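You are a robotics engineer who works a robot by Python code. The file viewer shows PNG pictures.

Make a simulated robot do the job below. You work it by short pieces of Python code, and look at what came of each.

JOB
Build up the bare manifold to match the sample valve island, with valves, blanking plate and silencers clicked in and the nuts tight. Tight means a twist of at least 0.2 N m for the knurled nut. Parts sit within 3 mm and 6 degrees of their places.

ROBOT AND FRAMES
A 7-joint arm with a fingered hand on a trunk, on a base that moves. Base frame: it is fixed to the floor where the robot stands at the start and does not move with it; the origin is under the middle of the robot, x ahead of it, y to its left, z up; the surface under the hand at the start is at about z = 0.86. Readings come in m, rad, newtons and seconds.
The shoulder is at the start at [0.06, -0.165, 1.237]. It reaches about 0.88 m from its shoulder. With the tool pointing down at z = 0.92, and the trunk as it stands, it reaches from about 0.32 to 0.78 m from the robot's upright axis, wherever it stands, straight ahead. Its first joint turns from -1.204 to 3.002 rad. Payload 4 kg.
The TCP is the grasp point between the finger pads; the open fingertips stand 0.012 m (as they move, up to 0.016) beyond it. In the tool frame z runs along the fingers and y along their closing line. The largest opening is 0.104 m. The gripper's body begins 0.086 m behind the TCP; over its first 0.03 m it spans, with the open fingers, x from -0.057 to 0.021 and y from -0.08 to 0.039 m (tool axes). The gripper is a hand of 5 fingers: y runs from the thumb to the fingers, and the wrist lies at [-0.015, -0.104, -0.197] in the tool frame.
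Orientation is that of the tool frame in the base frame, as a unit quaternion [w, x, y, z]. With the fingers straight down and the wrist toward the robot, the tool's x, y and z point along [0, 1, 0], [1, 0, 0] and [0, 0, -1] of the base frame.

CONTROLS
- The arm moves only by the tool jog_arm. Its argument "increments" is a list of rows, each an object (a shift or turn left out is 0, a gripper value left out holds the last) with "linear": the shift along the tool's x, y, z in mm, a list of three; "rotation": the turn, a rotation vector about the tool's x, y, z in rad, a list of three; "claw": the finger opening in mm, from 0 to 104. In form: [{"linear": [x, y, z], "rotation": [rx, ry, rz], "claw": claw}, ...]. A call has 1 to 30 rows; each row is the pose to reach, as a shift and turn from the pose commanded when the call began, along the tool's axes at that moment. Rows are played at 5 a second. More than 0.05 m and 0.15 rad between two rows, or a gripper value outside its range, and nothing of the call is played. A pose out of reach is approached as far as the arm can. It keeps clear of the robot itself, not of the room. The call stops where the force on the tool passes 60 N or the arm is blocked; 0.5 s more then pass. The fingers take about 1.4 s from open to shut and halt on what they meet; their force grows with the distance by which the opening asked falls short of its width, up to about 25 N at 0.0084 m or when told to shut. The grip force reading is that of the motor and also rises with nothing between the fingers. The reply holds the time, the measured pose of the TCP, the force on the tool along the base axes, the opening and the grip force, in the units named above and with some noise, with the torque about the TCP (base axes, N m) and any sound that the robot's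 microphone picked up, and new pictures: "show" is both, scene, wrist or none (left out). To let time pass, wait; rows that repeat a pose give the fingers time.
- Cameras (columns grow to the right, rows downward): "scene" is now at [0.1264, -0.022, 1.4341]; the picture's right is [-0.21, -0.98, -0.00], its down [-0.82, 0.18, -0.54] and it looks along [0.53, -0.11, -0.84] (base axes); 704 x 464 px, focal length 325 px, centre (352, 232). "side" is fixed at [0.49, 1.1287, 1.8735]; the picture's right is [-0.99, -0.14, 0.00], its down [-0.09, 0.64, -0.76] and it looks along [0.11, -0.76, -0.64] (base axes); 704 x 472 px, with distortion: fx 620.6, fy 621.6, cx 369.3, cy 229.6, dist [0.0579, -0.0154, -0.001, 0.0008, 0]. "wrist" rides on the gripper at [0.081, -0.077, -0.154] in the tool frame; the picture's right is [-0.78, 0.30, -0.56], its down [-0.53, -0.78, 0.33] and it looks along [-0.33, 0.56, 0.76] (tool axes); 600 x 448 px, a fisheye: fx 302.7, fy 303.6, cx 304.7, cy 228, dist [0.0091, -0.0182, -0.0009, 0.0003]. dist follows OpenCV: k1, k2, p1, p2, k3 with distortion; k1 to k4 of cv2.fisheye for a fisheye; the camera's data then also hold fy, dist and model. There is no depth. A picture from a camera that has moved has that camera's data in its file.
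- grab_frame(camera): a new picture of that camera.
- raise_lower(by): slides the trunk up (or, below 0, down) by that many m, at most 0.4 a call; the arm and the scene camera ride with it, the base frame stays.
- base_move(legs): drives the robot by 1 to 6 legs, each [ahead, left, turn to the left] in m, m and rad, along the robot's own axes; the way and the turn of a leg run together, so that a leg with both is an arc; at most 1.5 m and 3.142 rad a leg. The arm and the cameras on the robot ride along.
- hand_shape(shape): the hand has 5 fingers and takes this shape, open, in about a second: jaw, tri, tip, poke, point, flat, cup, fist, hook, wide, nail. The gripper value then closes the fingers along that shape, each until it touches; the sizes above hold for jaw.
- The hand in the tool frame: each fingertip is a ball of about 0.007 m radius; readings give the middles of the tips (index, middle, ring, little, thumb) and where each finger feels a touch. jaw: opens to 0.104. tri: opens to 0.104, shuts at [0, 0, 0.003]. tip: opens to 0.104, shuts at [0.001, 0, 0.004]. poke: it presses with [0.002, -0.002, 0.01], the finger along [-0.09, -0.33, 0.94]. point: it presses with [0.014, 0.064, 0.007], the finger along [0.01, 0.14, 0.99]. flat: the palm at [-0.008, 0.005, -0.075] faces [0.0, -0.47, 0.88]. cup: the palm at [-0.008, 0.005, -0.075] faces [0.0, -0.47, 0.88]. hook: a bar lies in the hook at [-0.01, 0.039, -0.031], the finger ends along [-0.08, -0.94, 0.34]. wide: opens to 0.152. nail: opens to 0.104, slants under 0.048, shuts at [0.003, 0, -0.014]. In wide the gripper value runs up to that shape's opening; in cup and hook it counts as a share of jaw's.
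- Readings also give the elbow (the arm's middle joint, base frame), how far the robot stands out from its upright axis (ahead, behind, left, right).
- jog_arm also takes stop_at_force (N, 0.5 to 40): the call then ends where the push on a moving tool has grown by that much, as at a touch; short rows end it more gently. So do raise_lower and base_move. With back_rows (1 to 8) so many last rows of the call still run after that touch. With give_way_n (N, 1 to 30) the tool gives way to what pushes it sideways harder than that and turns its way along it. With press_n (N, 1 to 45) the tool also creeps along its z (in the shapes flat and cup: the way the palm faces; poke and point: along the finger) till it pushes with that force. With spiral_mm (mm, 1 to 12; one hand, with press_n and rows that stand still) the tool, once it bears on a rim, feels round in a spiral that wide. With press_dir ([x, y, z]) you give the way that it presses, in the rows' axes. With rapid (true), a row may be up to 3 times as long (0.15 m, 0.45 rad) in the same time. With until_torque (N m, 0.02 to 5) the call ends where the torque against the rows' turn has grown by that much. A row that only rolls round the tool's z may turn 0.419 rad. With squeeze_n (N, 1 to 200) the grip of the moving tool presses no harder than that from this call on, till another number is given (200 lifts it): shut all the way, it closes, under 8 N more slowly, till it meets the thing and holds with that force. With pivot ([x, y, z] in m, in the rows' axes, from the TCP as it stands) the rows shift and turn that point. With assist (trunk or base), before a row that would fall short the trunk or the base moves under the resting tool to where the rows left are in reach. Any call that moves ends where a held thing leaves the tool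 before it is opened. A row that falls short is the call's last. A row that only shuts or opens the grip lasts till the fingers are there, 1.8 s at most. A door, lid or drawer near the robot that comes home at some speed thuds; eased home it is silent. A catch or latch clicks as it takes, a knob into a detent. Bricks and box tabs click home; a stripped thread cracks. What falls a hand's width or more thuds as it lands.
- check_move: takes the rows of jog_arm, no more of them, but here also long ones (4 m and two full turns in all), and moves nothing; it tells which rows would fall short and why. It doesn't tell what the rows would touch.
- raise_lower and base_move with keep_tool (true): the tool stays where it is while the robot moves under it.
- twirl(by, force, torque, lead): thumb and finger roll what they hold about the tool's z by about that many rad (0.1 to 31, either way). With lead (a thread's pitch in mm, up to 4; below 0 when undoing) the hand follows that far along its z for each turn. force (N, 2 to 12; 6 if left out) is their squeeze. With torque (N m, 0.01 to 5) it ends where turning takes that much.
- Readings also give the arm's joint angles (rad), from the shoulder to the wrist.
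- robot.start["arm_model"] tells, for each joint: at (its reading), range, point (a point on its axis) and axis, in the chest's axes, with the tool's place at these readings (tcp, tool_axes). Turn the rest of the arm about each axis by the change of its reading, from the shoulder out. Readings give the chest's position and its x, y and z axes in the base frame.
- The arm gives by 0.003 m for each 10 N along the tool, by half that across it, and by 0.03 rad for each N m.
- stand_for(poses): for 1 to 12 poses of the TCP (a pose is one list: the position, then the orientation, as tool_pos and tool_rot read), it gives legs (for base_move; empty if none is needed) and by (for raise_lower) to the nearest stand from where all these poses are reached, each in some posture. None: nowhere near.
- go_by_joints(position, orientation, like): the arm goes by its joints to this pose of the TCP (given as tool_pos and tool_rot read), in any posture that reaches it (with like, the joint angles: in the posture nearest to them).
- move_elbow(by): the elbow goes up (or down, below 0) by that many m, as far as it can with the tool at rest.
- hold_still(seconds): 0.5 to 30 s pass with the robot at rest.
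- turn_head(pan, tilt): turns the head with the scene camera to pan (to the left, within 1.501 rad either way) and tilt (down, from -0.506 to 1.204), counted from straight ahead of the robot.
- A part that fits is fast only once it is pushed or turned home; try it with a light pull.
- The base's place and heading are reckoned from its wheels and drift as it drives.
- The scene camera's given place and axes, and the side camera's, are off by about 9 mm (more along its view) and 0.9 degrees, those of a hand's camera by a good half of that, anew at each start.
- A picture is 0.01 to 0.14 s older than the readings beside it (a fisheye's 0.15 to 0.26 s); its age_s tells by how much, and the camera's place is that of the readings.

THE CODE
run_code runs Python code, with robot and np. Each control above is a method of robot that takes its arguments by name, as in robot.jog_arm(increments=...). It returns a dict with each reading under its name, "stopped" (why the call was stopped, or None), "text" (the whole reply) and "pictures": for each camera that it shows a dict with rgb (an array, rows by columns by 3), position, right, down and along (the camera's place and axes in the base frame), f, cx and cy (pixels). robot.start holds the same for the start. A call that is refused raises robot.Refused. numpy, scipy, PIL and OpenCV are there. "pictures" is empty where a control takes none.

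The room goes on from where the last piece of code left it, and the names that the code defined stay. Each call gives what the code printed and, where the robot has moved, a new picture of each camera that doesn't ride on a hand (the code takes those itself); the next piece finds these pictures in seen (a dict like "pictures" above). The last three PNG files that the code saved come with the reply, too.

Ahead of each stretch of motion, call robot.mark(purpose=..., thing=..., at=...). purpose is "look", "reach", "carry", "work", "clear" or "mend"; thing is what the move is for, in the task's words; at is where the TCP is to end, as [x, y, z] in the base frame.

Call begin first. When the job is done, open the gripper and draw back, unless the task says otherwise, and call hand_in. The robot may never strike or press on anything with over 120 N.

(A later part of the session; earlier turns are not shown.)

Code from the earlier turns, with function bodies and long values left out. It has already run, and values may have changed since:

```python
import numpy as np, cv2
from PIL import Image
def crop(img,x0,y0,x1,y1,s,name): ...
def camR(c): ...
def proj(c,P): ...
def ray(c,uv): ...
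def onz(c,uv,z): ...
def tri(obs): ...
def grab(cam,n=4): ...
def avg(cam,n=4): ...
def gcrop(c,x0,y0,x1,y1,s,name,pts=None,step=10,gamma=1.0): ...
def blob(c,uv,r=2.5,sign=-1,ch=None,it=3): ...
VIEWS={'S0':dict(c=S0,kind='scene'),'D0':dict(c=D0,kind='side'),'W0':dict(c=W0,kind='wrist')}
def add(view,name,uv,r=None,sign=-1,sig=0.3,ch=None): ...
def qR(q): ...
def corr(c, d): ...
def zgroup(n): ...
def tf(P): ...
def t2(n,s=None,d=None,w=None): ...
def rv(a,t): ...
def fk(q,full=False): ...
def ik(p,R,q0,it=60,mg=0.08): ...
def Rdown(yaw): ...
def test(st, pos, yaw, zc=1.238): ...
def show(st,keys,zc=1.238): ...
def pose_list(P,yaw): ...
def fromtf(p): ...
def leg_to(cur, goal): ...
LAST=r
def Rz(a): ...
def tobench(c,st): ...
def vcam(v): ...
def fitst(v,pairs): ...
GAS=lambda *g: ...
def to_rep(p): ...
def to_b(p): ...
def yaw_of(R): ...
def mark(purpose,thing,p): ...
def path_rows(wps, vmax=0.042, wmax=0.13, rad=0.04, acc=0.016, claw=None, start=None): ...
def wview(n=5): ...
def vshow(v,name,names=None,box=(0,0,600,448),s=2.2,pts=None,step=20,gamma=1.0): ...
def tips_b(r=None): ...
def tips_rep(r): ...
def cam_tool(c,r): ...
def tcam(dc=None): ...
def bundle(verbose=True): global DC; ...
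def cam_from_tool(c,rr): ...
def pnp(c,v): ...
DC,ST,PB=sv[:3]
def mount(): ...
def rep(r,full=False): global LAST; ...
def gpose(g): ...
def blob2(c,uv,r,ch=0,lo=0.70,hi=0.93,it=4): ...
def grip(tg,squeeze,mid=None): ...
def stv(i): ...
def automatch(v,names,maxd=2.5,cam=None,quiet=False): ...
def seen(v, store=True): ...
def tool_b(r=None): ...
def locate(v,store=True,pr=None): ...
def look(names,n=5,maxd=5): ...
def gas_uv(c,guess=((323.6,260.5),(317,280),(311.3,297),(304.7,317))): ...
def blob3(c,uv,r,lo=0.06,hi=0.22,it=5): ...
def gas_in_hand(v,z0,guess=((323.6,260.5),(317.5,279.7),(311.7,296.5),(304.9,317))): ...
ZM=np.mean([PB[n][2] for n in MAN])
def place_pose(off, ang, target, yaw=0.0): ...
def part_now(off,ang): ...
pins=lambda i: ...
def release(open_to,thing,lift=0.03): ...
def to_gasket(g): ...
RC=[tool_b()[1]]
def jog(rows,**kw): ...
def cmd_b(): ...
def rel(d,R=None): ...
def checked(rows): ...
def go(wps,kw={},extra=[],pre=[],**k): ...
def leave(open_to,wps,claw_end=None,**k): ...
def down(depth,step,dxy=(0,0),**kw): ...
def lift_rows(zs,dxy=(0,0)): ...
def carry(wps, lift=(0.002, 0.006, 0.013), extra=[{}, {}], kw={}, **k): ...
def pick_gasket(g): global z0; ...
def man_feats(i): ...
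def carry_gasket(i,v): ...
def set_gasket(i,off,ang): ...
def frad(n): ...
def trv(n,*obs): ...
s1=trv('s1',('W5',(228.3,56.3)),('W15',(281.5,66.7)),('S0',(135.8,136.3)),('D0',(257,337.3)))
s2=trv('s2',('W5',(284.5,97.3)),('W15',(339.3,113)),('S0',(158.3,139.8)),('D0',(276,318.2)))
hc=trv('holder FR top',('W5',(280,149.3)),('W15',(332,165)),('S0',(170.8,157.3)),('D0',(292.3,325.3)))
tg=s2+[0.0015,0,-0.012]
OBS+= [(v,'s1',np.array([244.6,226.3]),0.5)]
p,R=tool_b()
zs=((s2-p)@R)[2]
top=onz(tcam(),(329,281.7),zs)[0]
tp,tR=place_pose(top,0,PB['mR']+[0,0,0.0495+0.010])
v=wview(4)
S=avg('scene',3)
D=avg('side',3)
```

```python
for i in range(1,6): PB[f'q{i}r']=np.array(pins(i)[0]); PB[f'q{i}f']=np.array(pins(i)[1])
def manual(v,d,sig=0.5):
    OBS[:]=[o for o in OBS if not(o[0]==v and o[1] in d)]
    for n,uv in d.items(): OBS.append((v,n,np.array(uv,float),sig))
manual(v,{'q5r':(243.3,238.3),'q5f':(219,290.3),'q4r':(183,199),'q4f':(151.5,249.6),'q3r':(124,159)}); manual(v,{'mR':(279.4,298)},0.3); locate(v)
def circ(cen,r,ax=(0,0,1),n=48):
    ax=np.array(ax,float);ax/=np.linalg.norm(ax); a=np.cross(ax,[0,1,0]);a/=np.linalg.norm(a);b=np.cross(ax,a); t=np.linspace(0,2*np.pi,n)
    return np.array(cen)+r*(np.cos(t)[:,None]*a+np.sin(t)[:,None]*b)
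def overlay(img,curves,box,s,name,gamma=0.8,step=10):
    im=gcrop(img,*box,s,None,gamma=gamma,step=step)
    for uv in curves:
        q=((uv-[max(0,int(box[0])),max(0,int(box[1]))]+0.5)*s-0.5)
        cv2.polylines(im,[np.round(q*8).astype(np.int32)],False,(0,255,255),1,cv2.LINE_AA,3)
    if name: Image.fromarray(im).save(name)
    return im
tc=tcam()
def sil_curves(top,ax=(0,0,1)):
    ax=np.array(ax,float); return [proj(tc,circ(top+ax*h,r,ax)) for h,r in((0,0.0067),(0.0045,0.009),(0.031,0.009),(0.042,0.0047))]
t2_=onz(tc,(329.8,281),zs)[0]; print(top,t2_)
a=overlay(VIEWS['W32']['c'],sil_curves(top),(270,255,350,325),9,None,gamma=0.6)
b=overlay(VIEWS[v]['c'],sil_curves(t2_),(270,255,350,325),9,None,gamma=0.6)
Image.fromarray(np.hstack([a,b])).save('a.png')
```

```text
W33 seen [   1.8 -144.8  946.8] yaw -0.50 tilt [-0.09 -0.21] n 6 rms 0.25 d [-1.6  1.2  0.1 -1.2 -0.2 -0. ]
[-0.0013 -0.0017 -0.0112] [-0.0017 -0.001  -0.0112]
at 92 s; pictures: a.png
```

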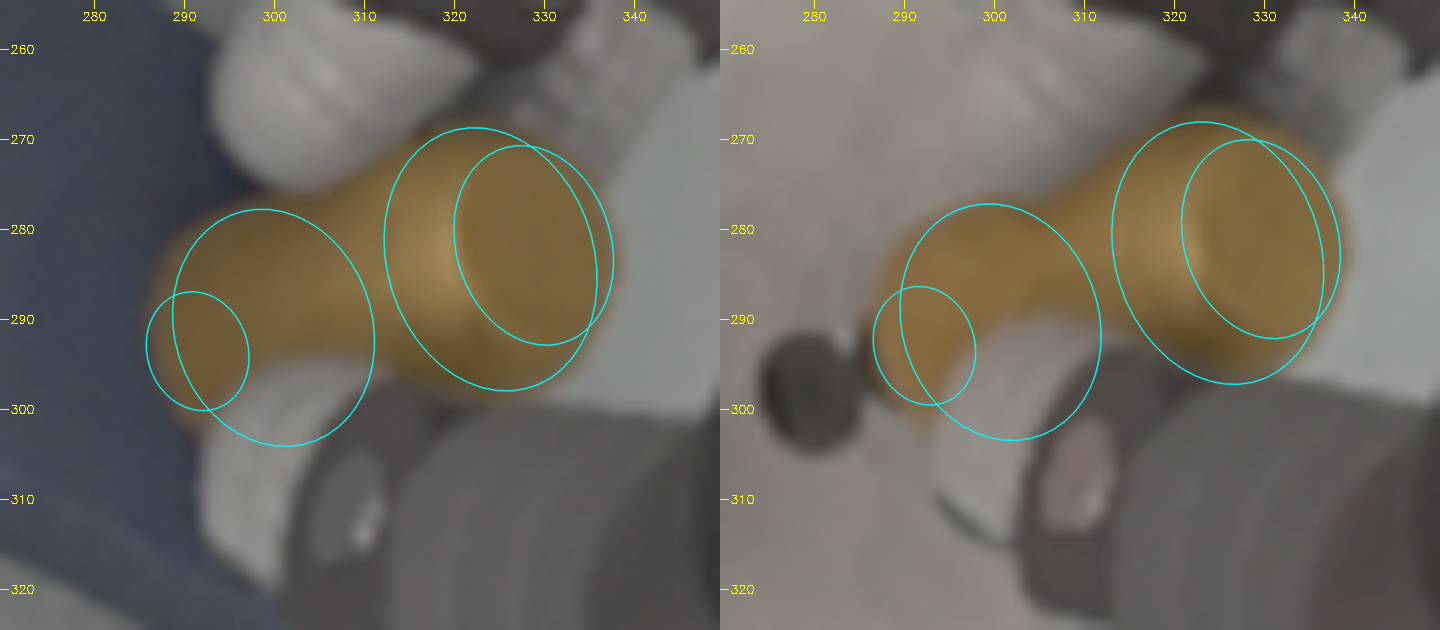

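```python
ax=np.array([-0.0018,-0.0009,zs])
tp,tR=place_pose(ax,0,PB['mR']+[0,0,0.045+0.006],yaw=yaw_of(RC[0]))
go([(tp,tR,0.002),(tp-[0,0,0.019],tR)],vmax=0.004,acc=0.003,kw=dict(stop_at_force=4))
v=wview(3); vshow(v,'a.png',['mR'],pts=pins(5),box=(200,200,380,370),s=5,gamma=0.8)
print('top z',(tool_b()[0][2]-zs-ZM)*1000)
```

```text
t 94.6 p [   1.9 -147.9  921. ] yaw -0.58 tilt [ 0.08 -0.25] F [ 0.4 -0.1  2.4] T [-0.04, -0.01, -0.02] w 0.0084 gf 13.5 stop None
   | touch: [[0.005, 0.0058, 0.0039], [-0.006, 0.009, 0.0042], -, -, [-0.0001, -0.0085, 0.0027]]
   | joints allow a turn about the tool's z of: [2.967, -1.396]
top z 35.08261320629869
at 95 s; pictures: scene, side, a.png
```

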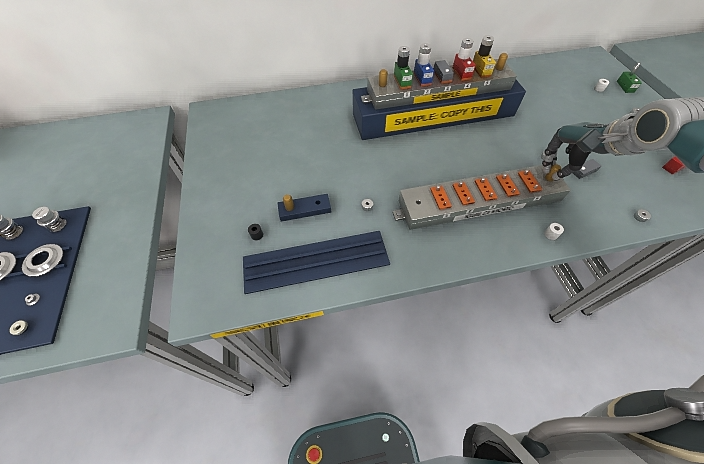

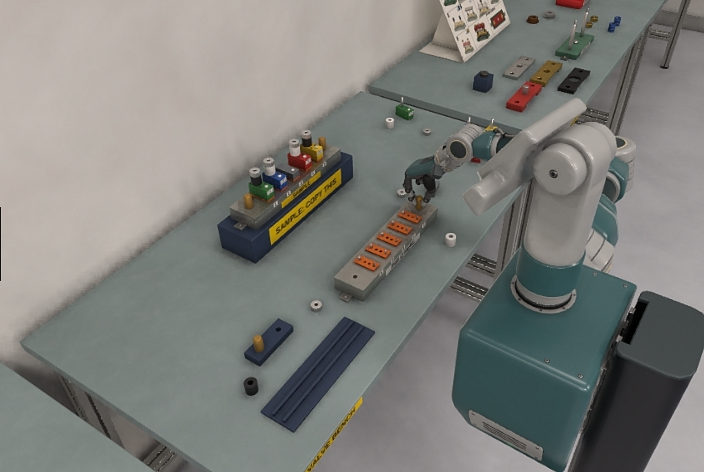

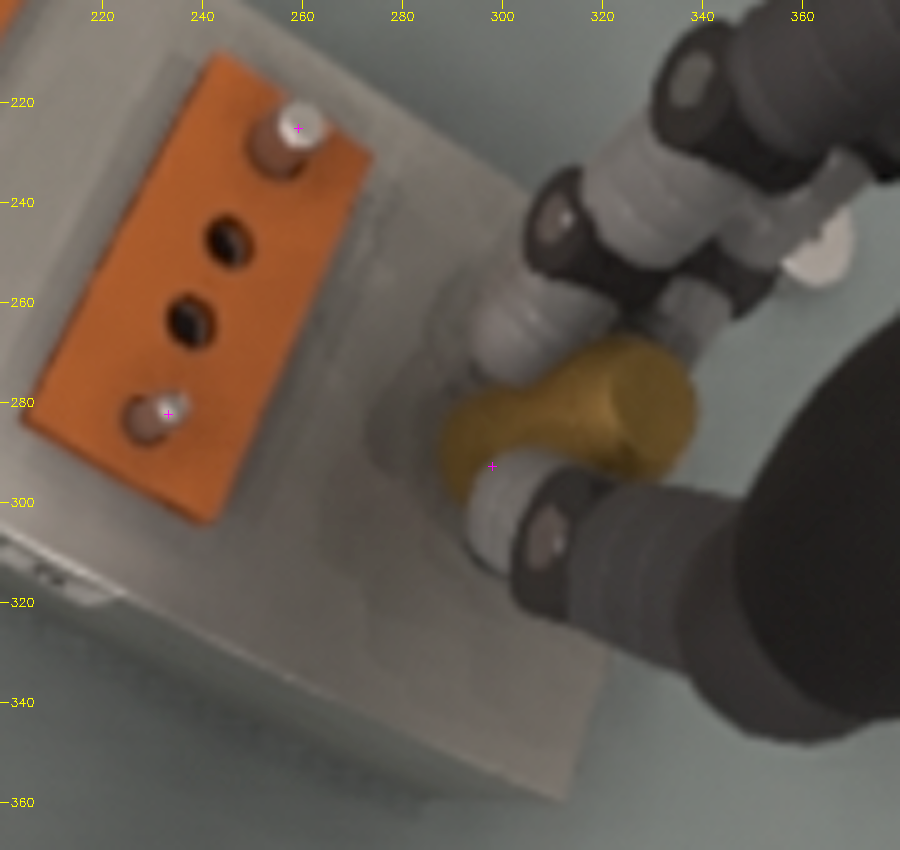

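```python
mark('work','silencer',tool_b()[0]-[0,0,0.002])
jog([{}]*6,press_n=14); print(LAST['fingertips'])
v=wview(3); vshow(v,'a.png',['mR'],pts=pins(5),box=(200,200,380,370),s=5,gamma=0.8)
```

```text
t 96.0 p [   2.9 -147.5  917.8] yaw -0.54 tilt [ 0.39 -0.32] F [-0.3 -0.8 12.3] T [-0.03, 0.01, 0.0] w 0.0093 gf 14.4 stop None
   | mean force: [-0.07, -0.73, 9.77]
   | touch: [[0.0051, 0.0053, 0.0034], [-0.0067, 0.0085, 0.0026], -, -, [0.0002, -0.0089, 0.0033]]
   | joints allow a turn about the tool's z of: [2.967, -1.396]
   | heard: snap
[[0.0092, 0.007, 0.0039], [-0.0093, 0.0121, 0.0026], [-0.0241, -0.0042, -0.0663], [-0.0367, -0.0045, -0.0702], [0.0011, -0.0153, 0.0025]]
at 96 s; pictures: scene, side, a.png
```

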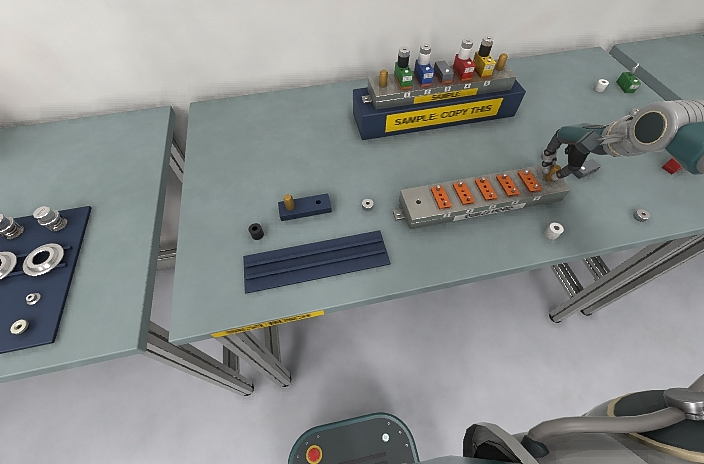

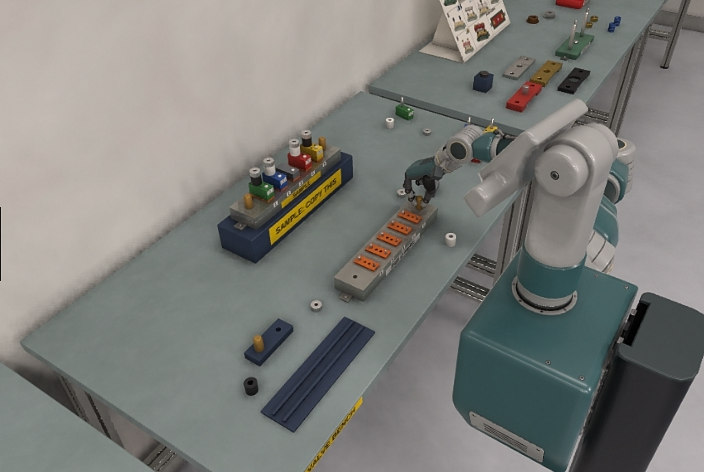

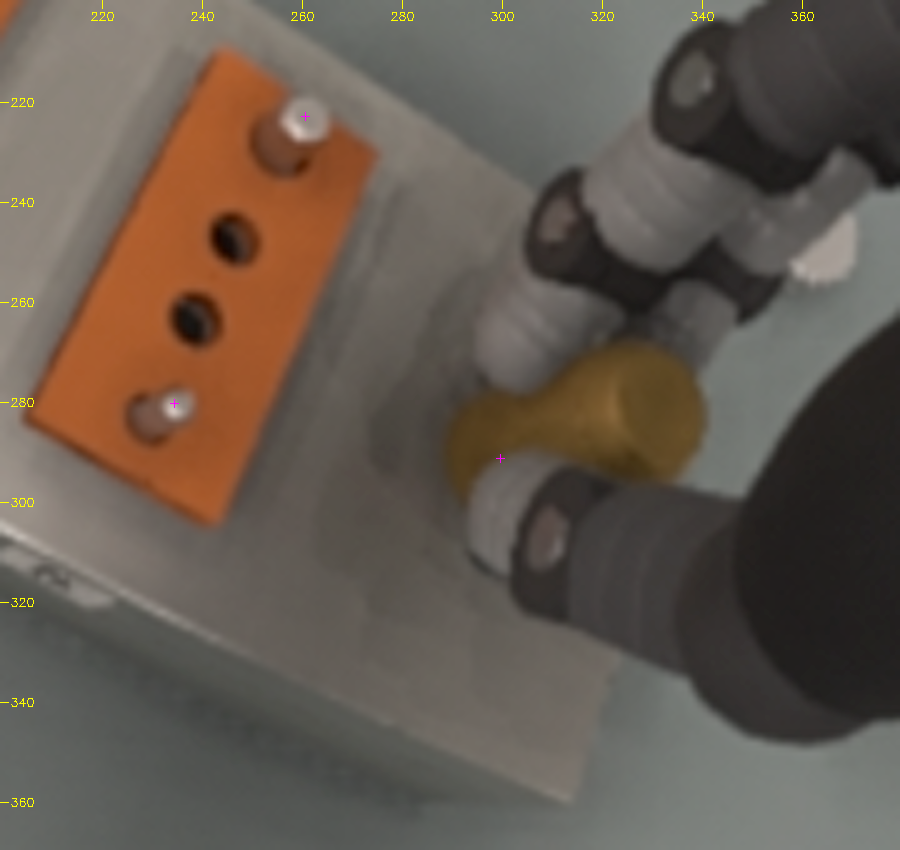

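```python
jog([{'linear':[0,0,-z]} for z in (2.5,4.5,5.5,5.5)])
```

```text
t 96.9 p [   2.8 -147.5  918.3] yaw -0.47 tilt [ 0.09 -0.25] F [ 0.1 -2.3  5.3] T [-0.02, -0.02, 0.01] w 0.0092 gf 15.1 stop None
   | touch: [[0.0051, 0.0044, 0.0037], [-0.0068, 0.0091, 0.0041], -, -, [-0.0001, -0.0083, 0.0024]]
   | joints allow a turn about the tool's z of: [2.967, -1.396]
at 97 s; pictures: scene, side
```

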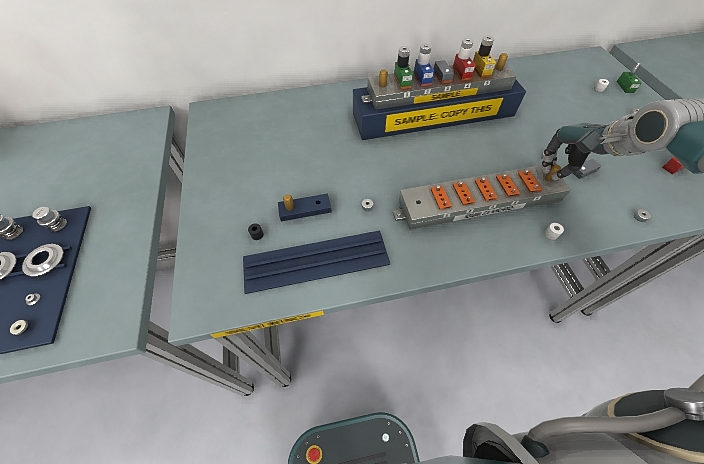

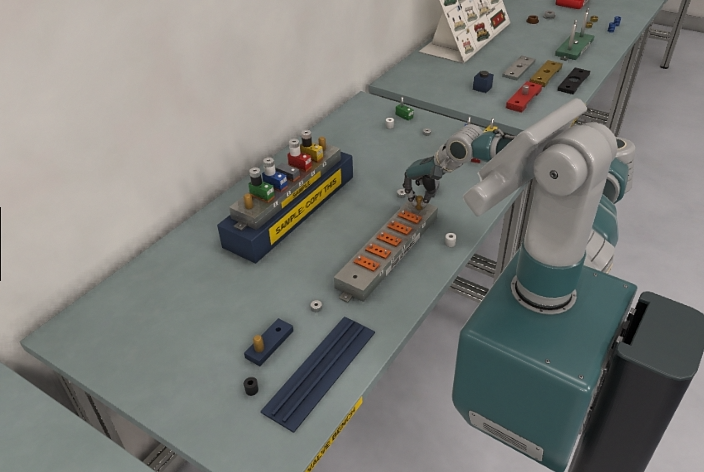

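```python
jog([{'linear':[0,0,-z]} for z in (3,5.5,6.5,6.5)])
```

```text
t 97.8 p [   3.3 -147.   920. ] yaw -0.38 tilt [-0.27 -0.19] F [ 1.8 -2.9 -4.4] T [-0.03, -0.02, 0.03] w 0.0088 gf 15.5 stop None
   | touch: [[0.0052, 0.0042, 0.004], [-0.0069, 0.0084, 0.0043], -, -, [0.0004, -0.0088, 0.0027]]
   | joints allow a turn about the tool's z of: [2.967, -1.396]
at 98 s; pictures: scene, side
```

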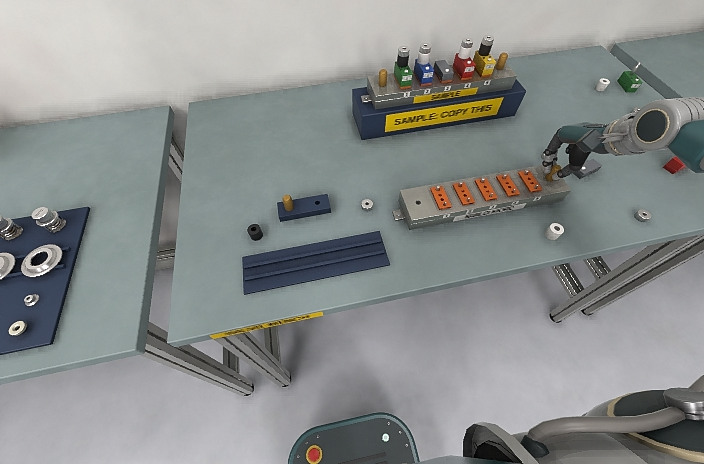

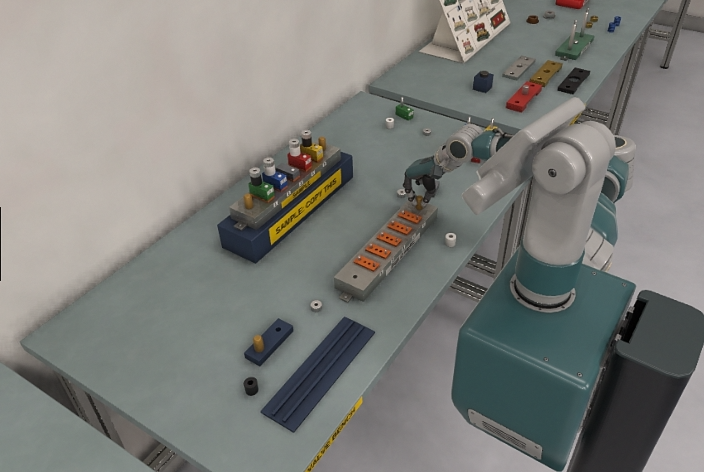

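```python
p,R=tool_b(); tg=s1+[0.001,0,0.018]
mark('reach','silencer',s1-[0,0,0.012])
leave(38,[(p+[0,0,0.055],0,0.025),(np.r_[tg[:2],0.965],0,0.03),(tg,0)],claw_end=40,acc=0.012)
v=wview(3); vshow(v,'a.png',['s1','cK1'],pts=[s2],box=(160,140,400,380),s=4,gamma=0.8)
D=avg('side',3); gcrop(D,385,165,455,230,12,'c.png',proj(tobench(corr(D,DC['side']),ST[0]),[PB['mR']+[0,0,0.0335]]))
```

```text
t 103.8 p [ 56.3 412.2 929.4] yaw -0.05 tilt [-0.15 -0.14] F [ 0.5  0.6 -0.2] T [-0.04, 0.01, 0.01] w 0.0403 gf 0.1 stop None
   | mean force: [-0.49, -0.37, -0.26]
   | joints allow a turn about the tool's z of: [0.698, -3.665]
at 104 s; pictures: scene, side, a.png, c.png
```

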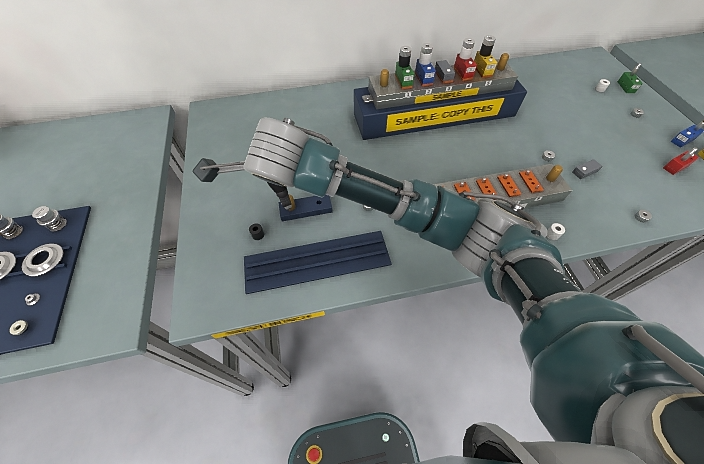

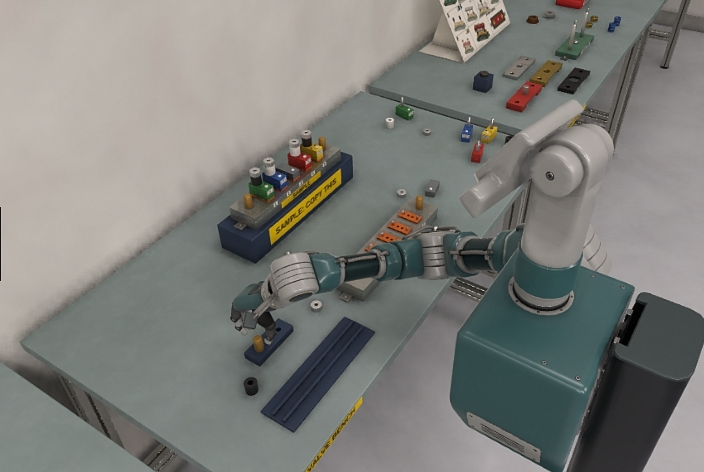

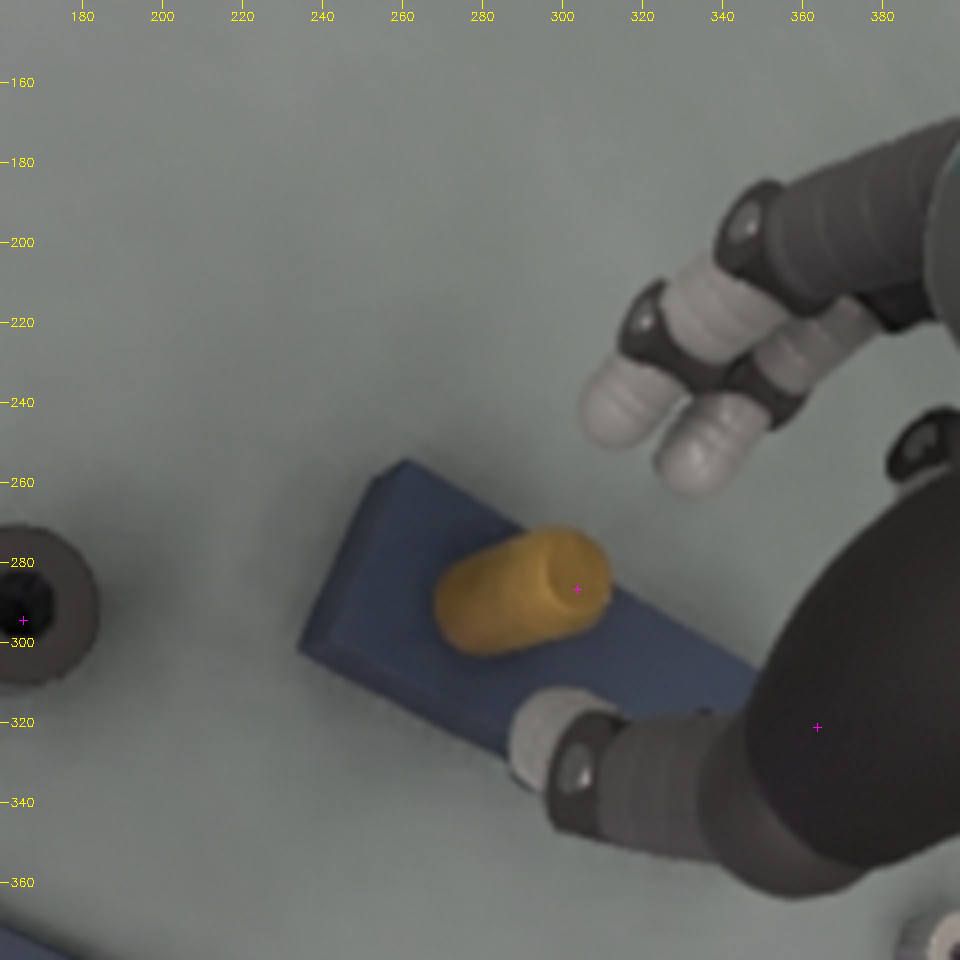

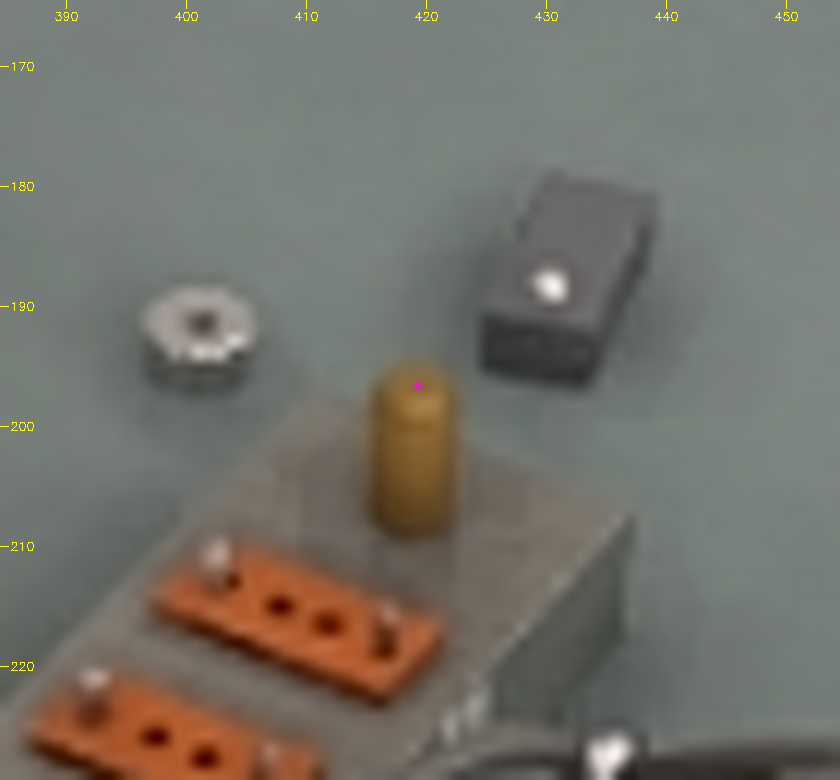

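```python
manual(v,{'s1':(304.2,282.3)},0.3); manual(v,{'cK1':(164.5,291)},1.0); locate(v)
tg=s1+[0.001,0.0005,-0.012]
go([(tg+[0,0,0.018],0,0.005),(tg,0)],vmax=0.010,acc=0.006,extra=[{'claw':28},{'claw':0}],kw=dict(squeeze_n=15)); print(LAST['fingertips'])
vg=wview(3); p,R=tool_b(); zs=-0.0117
assert LAST['width']>0.005
tp,tR=place_pose(np.array([-0.001,-0.001,zs]),0,PB['mL']+[0,0,0.045+0.014])
mark('carry','silencer',tp-[0,0,0.026])
carry([(np.r_[p[:2],0.98],0,0.04),(tp+[0,0,0.03],0,0.03),(tp,0)],lift=(0.003,0.009,0.017,0.027),acc=0.013); print(LAST['fingertips'])
v=wview(4); vshow(v,'a.png',['mL','nA'],box=(160,140,380,370),s=4.5,gamma=0.8)
a=overlay(VIEWS[vg]['c'],[],(270,255,350,325),9,None,gamma=0.6)
b=overlay(VIEWS[v]['c'],[],(270,255,350,325),9,None,gamma=0.6)
Image.fromarray(np.hstack([a,b])).save('b.png')
```

```text
W36 seen [ 56.  409.4 928.8] yaw -0.09 tilt [-0.17 -0.13] n 2 rms 0.61 d [-0.2  3.2  0.7 -0.6  0.1  0.5]
t 107.7 p [ 62.4 408.7 904. ] yaw 0.10 tilt [-0.07 -0.16] F [-0.2  0.1  2.3] T [0.0, -0.02, -0.01] w 0.0128 gf 12.3 stop None
   | mean force: [-0.17, 0.26, 0.58]
   | touch: [[0.006, 0.0064, 0.0034], [-0.006, 0.0092, 0.0047], -, -, [0.0003, -0.0081, 0.0031]]
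   | joints allow a turn about the tool's z of: [0.873, -3.142]
[[0.0094, 0.0106, 0.0031], [-0.0087, 0.0132, 0.0035], [-0.025, -0.0068, -0.0632], [-0.0355, -0.0071, -0.0693], [0.0008, -0.014, 0.0025]]
t 111.3 p [ -0.1 149.  941.2] yaw 0.02 tilt [-0.11 -0.03] F [-0.2 -0.3 -1.1] T [-0.03, -0.02, -0.01] w 0.0133 gf 12.5 stop None
   | mean force: [0.05, 0.21, -0.53]
   | touch: [[0.0053, 0.0069, 0.0032], [-0.0062, 0.0091, 0.0038], -, -, [-0.0004, -0.0084, 0.0022]]
   | joints allow a turn about the tool's z of: [2.094, -3.665]
[[0.0093, 0.0102, 0.0035], [-0.0087, 0.0132, 0.0035], [-0.0256, -0.0053, -0.065], [-0.0368, -0.0059, -0.0705], [0.0002, -0.0129, 0.0015]]
at 111 s; pictures: scene, side, a.png, b.png
```

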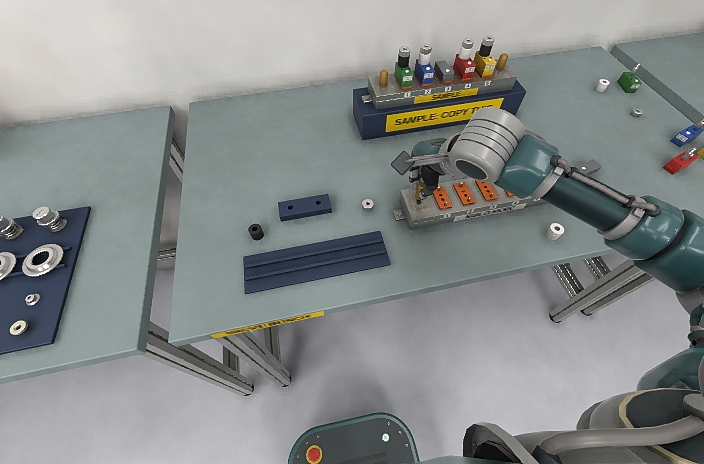

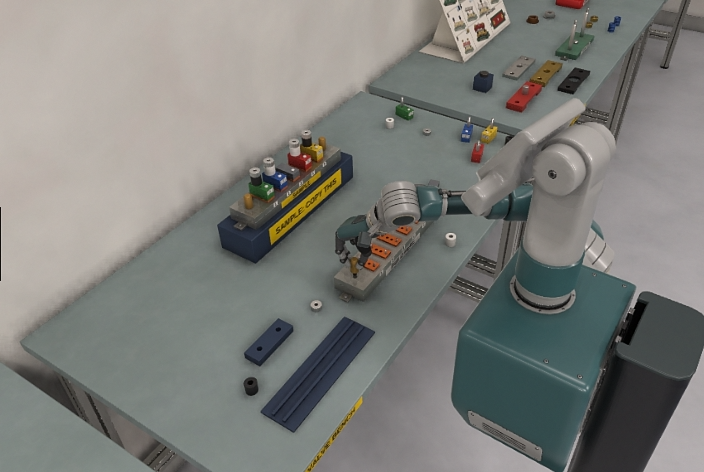

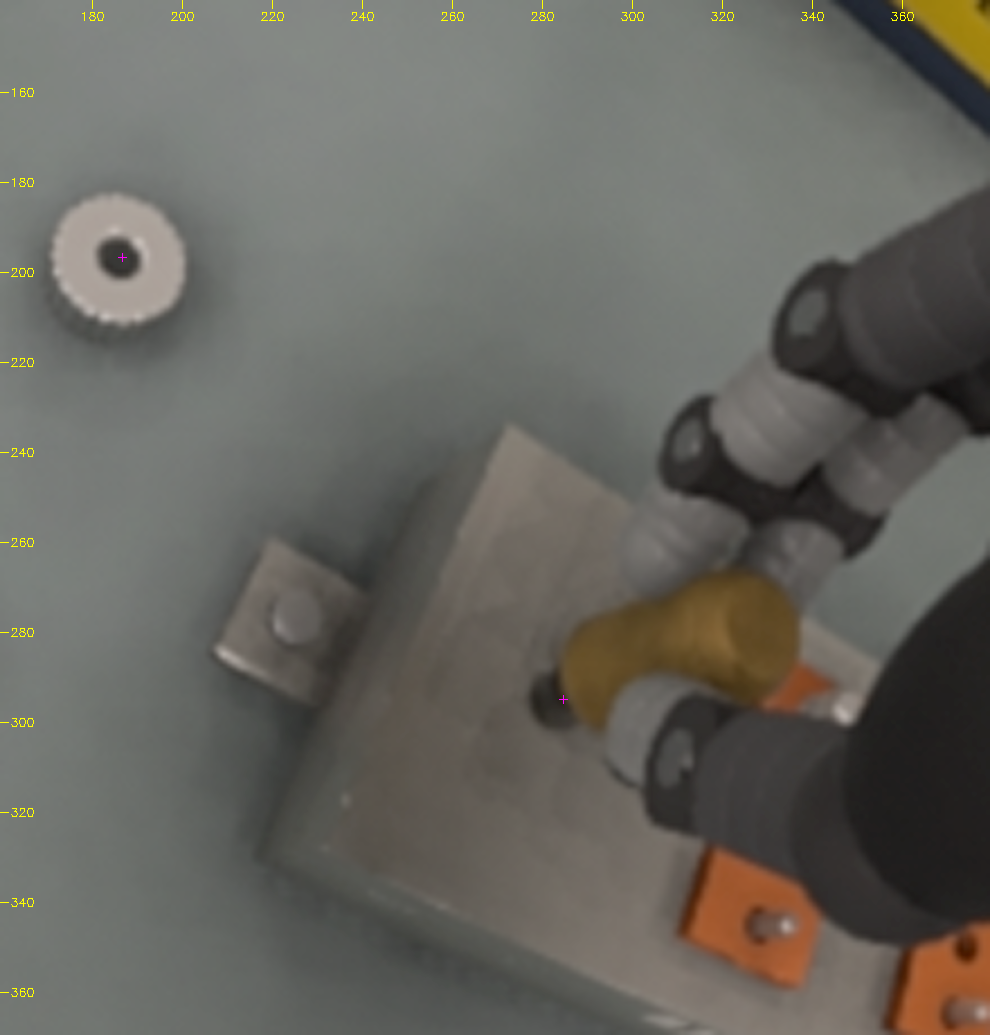

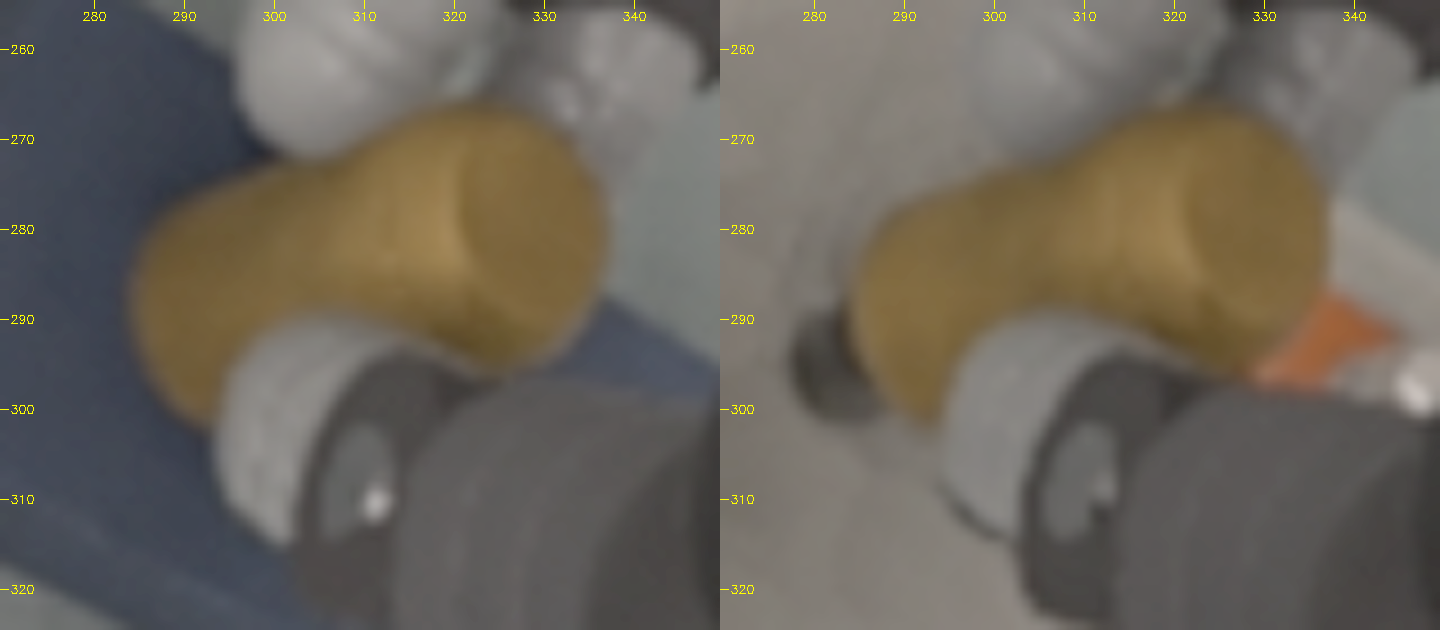

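```python
manual(v,{'mL':(283.3,295)},0.4); manual(v,{'nA':(186,197),'q1f':(334.3,345.2)},0.7); locate(v)
zs=-0.0095; ax=onz(tcam(),(328.9,279.7),zs)[0]; print(ax,part_now(ax,0))
overlay(VIEWS[v]['c'],[proj(tcam(),circ(ax+[0,0,h],r)) for h,r in((0,0.0067),(0.0045,0.0095),(0.0335,0.0095),(0.045,0.0047))],(270,255,350,325),9,'b.png',gamma=0.6)
tp,tR=place_pose(ax,0,PB['mL']+[0,0,0.045+0.004],yaw=yaw_of(RC[0]))
go([(tp,tR,0.002),(tp-[0,0,0.017],tR)],vmax=0.004,acc=0.003,kw=dict(stop_at_force=4))
h=(tool_b()[0][2]-zs-ZM)*1000; print('top z',h)
if h<38:
    mark('work','silencer',tool_b()[0]-[0,0,0.002]); jog([{}]*6,press_n=14)
v=wview(3); vshow(v,'a.png',['mL'],box=(200,200,380,370),s=5,gamma=0.8)
```

```text
W38 seen [  0.2 149.5 941.6] yaw 0.06 tilt [-0.11 -0.06] n 3 rms 0.41 d [ 1.  -0.2 -0.5  0.2  0.1 -0.7]
[-0.0019  0.0004 -0.0095] (array([0.0007, 0.1476, 0.9511]), np.float64(0.05918911819606344))
t 112.9 p [  2.8 149.3 932.2] yaw 0.06 tilt [-0.1  -0.03] F [-0.4  0.1  1.1] T [-0.02, 0.01, 0.01] w 0.0112 gf 14.8 stop stopped in row 6: the force on the tool changed by as much as was asked; the commanded pose now lies on the row's line, as far along as the tool got
   | touch: [[0.0065, 0.0066, 0.0035], [-0.0052, 0.009, 0.0036], -, -, [-0.0004, -0.0088, 0.0023]]
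   | joints allow a turn about the tool's z of: [2.094, -3.665]
   | stopped in row 6: the force on the tool changed by as much as was asked; the commanded pose now lies on the row's line, as far along as the tool got
top z 44.55693315481524
at 113 s; pictures: scene, side, b.png, a.png
```

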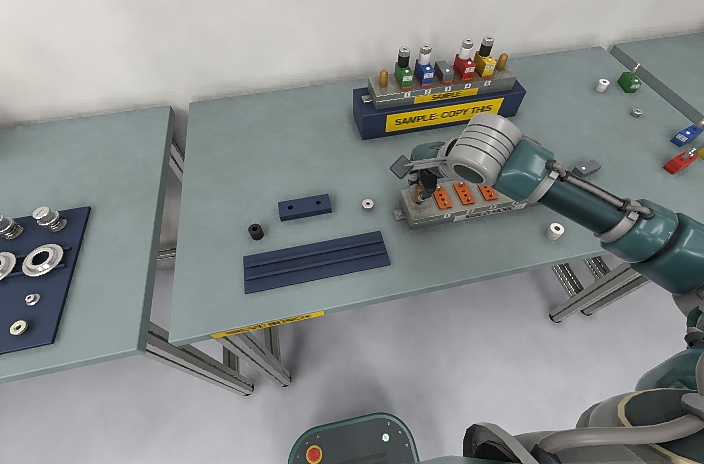

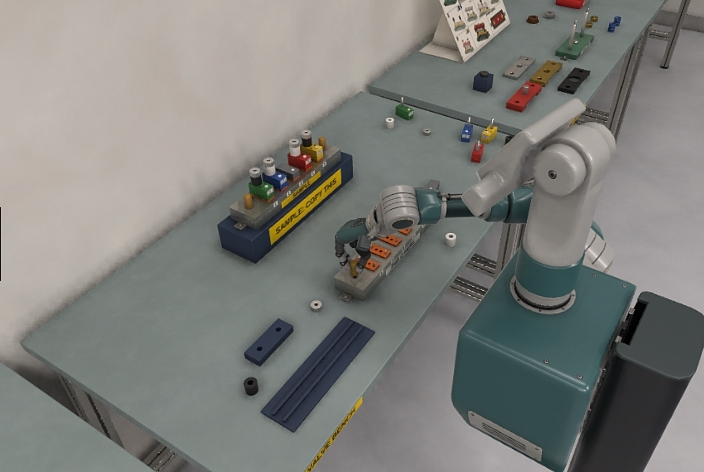

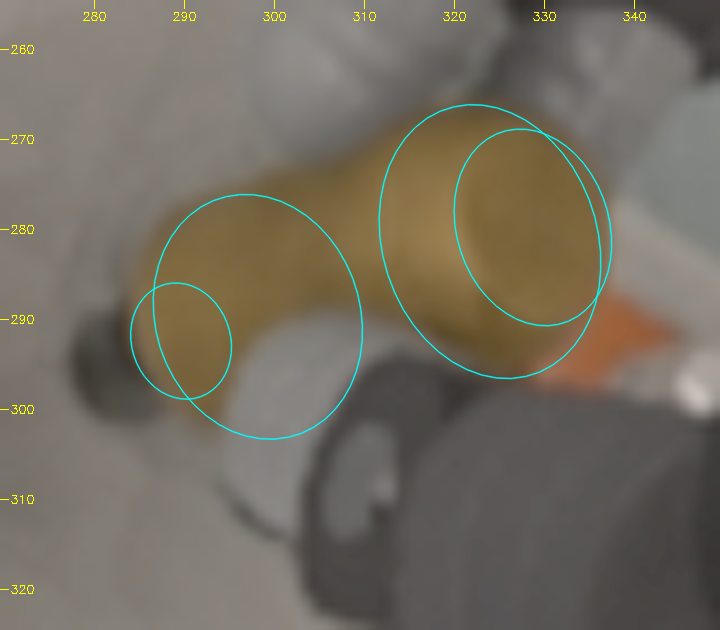

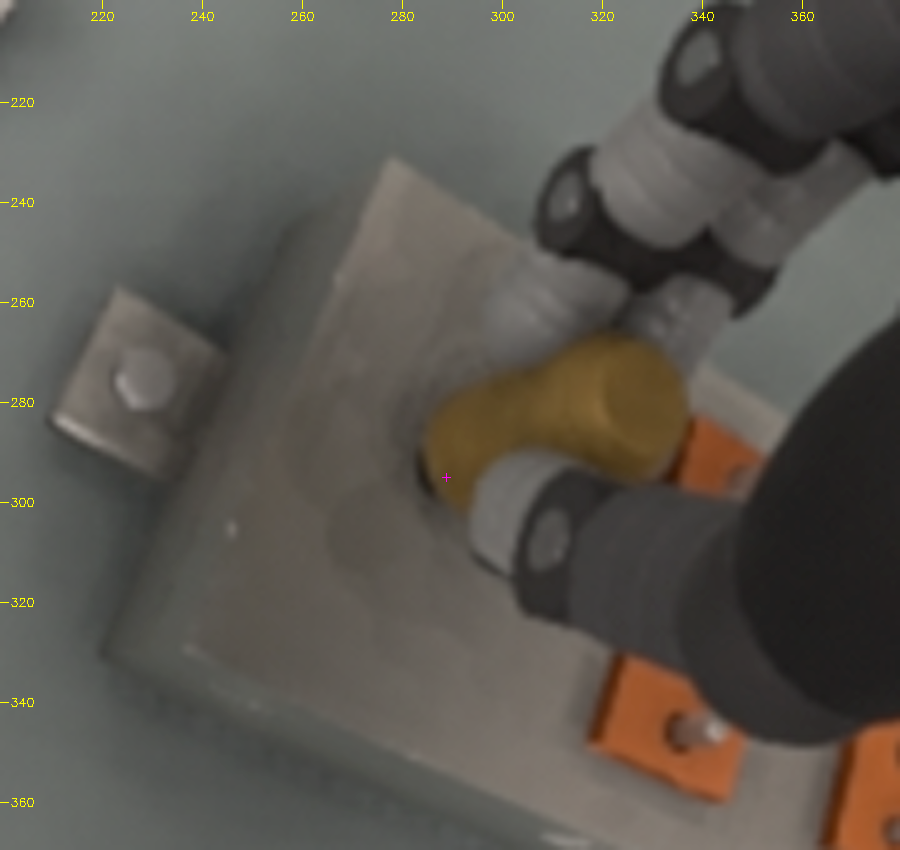

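```python
PB['cRL']=trv('corner RL',('W29',(226.6,189.6)),('W38',(272.8,233.5)),('D0',(333.6,276.6)),('S0',(225.5,162.6)))
PB['bL']=trv('bolt L',('W29',(174,239.3)),('W38',(225.6,276.8)),('D0',(345.3,296.4)))
manual(v,{'cRL':(277.8,231),'bL':(228.8,275.3),'q1f':(342.3,346.2)},0.5); automatch(v,['nA'],4); locate(v)
ax=onz(tcam(),(328.5,279.5),zs)[0]; print(ax,part_now(ax,0),PB['mL'])
S=avg('scene',3); gcrop(S,395,160,465,220,12,'b.png',proj(tobench(corr(S,DC['scene']),ST[1]),[PB['mL']]))
D=avg('side',3); gcrop(D,325,235,395,295,12,'c.png',proj(tobench(corr(D,DC['side']),ST[0]),[PB['mL']]))
```

```text
corner RL [ 39.2 174.2 897.4] [array([-0.5,  0.5]), array([-0.5,  0.5]), array([-0. , -0.1]), array([ 0.1, -0.3])]
bolt L [  0.9 186.1 865.8] [array([0.5, 0.7]), array([-0.9,  0.1]), array([-0.2, -0.2])]
W39 seen [  1.4 149.4 932.2] yaw 0.11 tilt [-0.15 -0.05] n 4 rms 0.42 d [-0.3  0.3 -0.2 -0.2 -0.5 -1.2]
[-0.0016  0.0004 -0.0095] (array([0.0018, 0.1478, 0.9417]), np.float64(0.10952754226801466)) [0.     0.1474 0.897 ]
at 113 s; pictures: b.png, c.png
```

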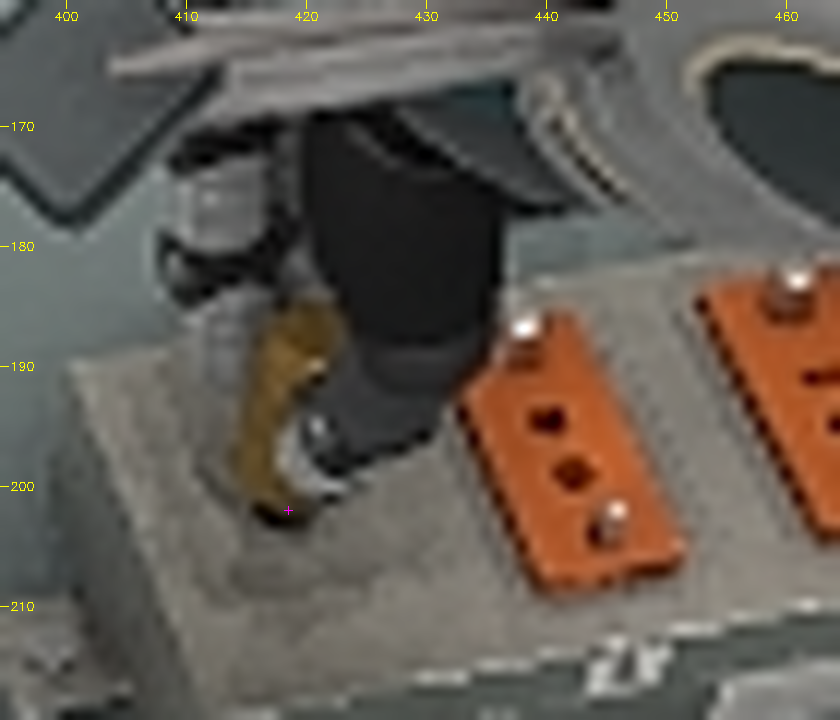

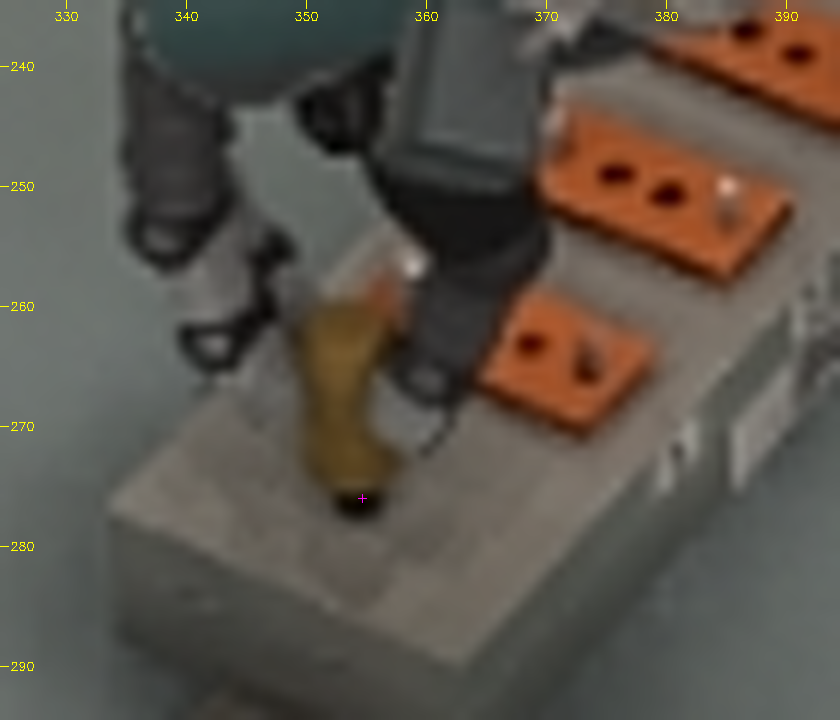

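```python
mark('mend','silencer',tool_b()[0]+[-0.0015,-0.0008,-0.011])
jog([{'linear':rel((-0.0015,-0.0008,z))} for z in (0.0005,-0.001,-0.004,-0.007,-0.010,-0.012)],stop_at_force=4)
h=(tool_b()[0][2]-zs-ZM)*1000; print('top z',h)
if h<38:
    mark('work','silencer',tool_b()[0]-[0,0,0.002]); jog([{}]*6,press_n=14)
v=wview(3); vshow(v,'a.png',['mL'],box=(200,200,380,370),s=5,gamma=0.8)
```

```text
t 114.4 p [ -0.2 147.9 922.5] yaw 0.08 tilt [ 0.11 -0.04] F [2.9 0.  3.2] T [-0.03, -0.06, -0.02] w 0.0112 gf 15.0 stop None
   | touch: [[0.0045, 0.0067, 0.0042], [-0.0061, 0.0094, 0.0048], -, -, [-0.0003, -0.0079, 0.0037]]
   | joints allow a turn about the tool's z of: [1.047, -3.665]
top z 34.856933154815195
t 115.8 p [  1.4 148.2 919. ] yaw 0.05 tilt [ 0.55 -0.18] F [ 1.5 -3.  13.9] T [-0.03, -0.04, 0.02] w 0.0116 gf 15.0 stop None
   | mean force: [0.94, -2.34, 9.86]
   | touch: [[0.0048, 0.0073, 0.0041], [-0.0063, 0.0083, 0.0043], -, -, [-0.0004, -0.009, 0.0029]]
   | joints allow a turn about the tool's z of: [1.047, -3.665]
   | heard: snap
at 116 s; pictures: scene, side, a.png
```

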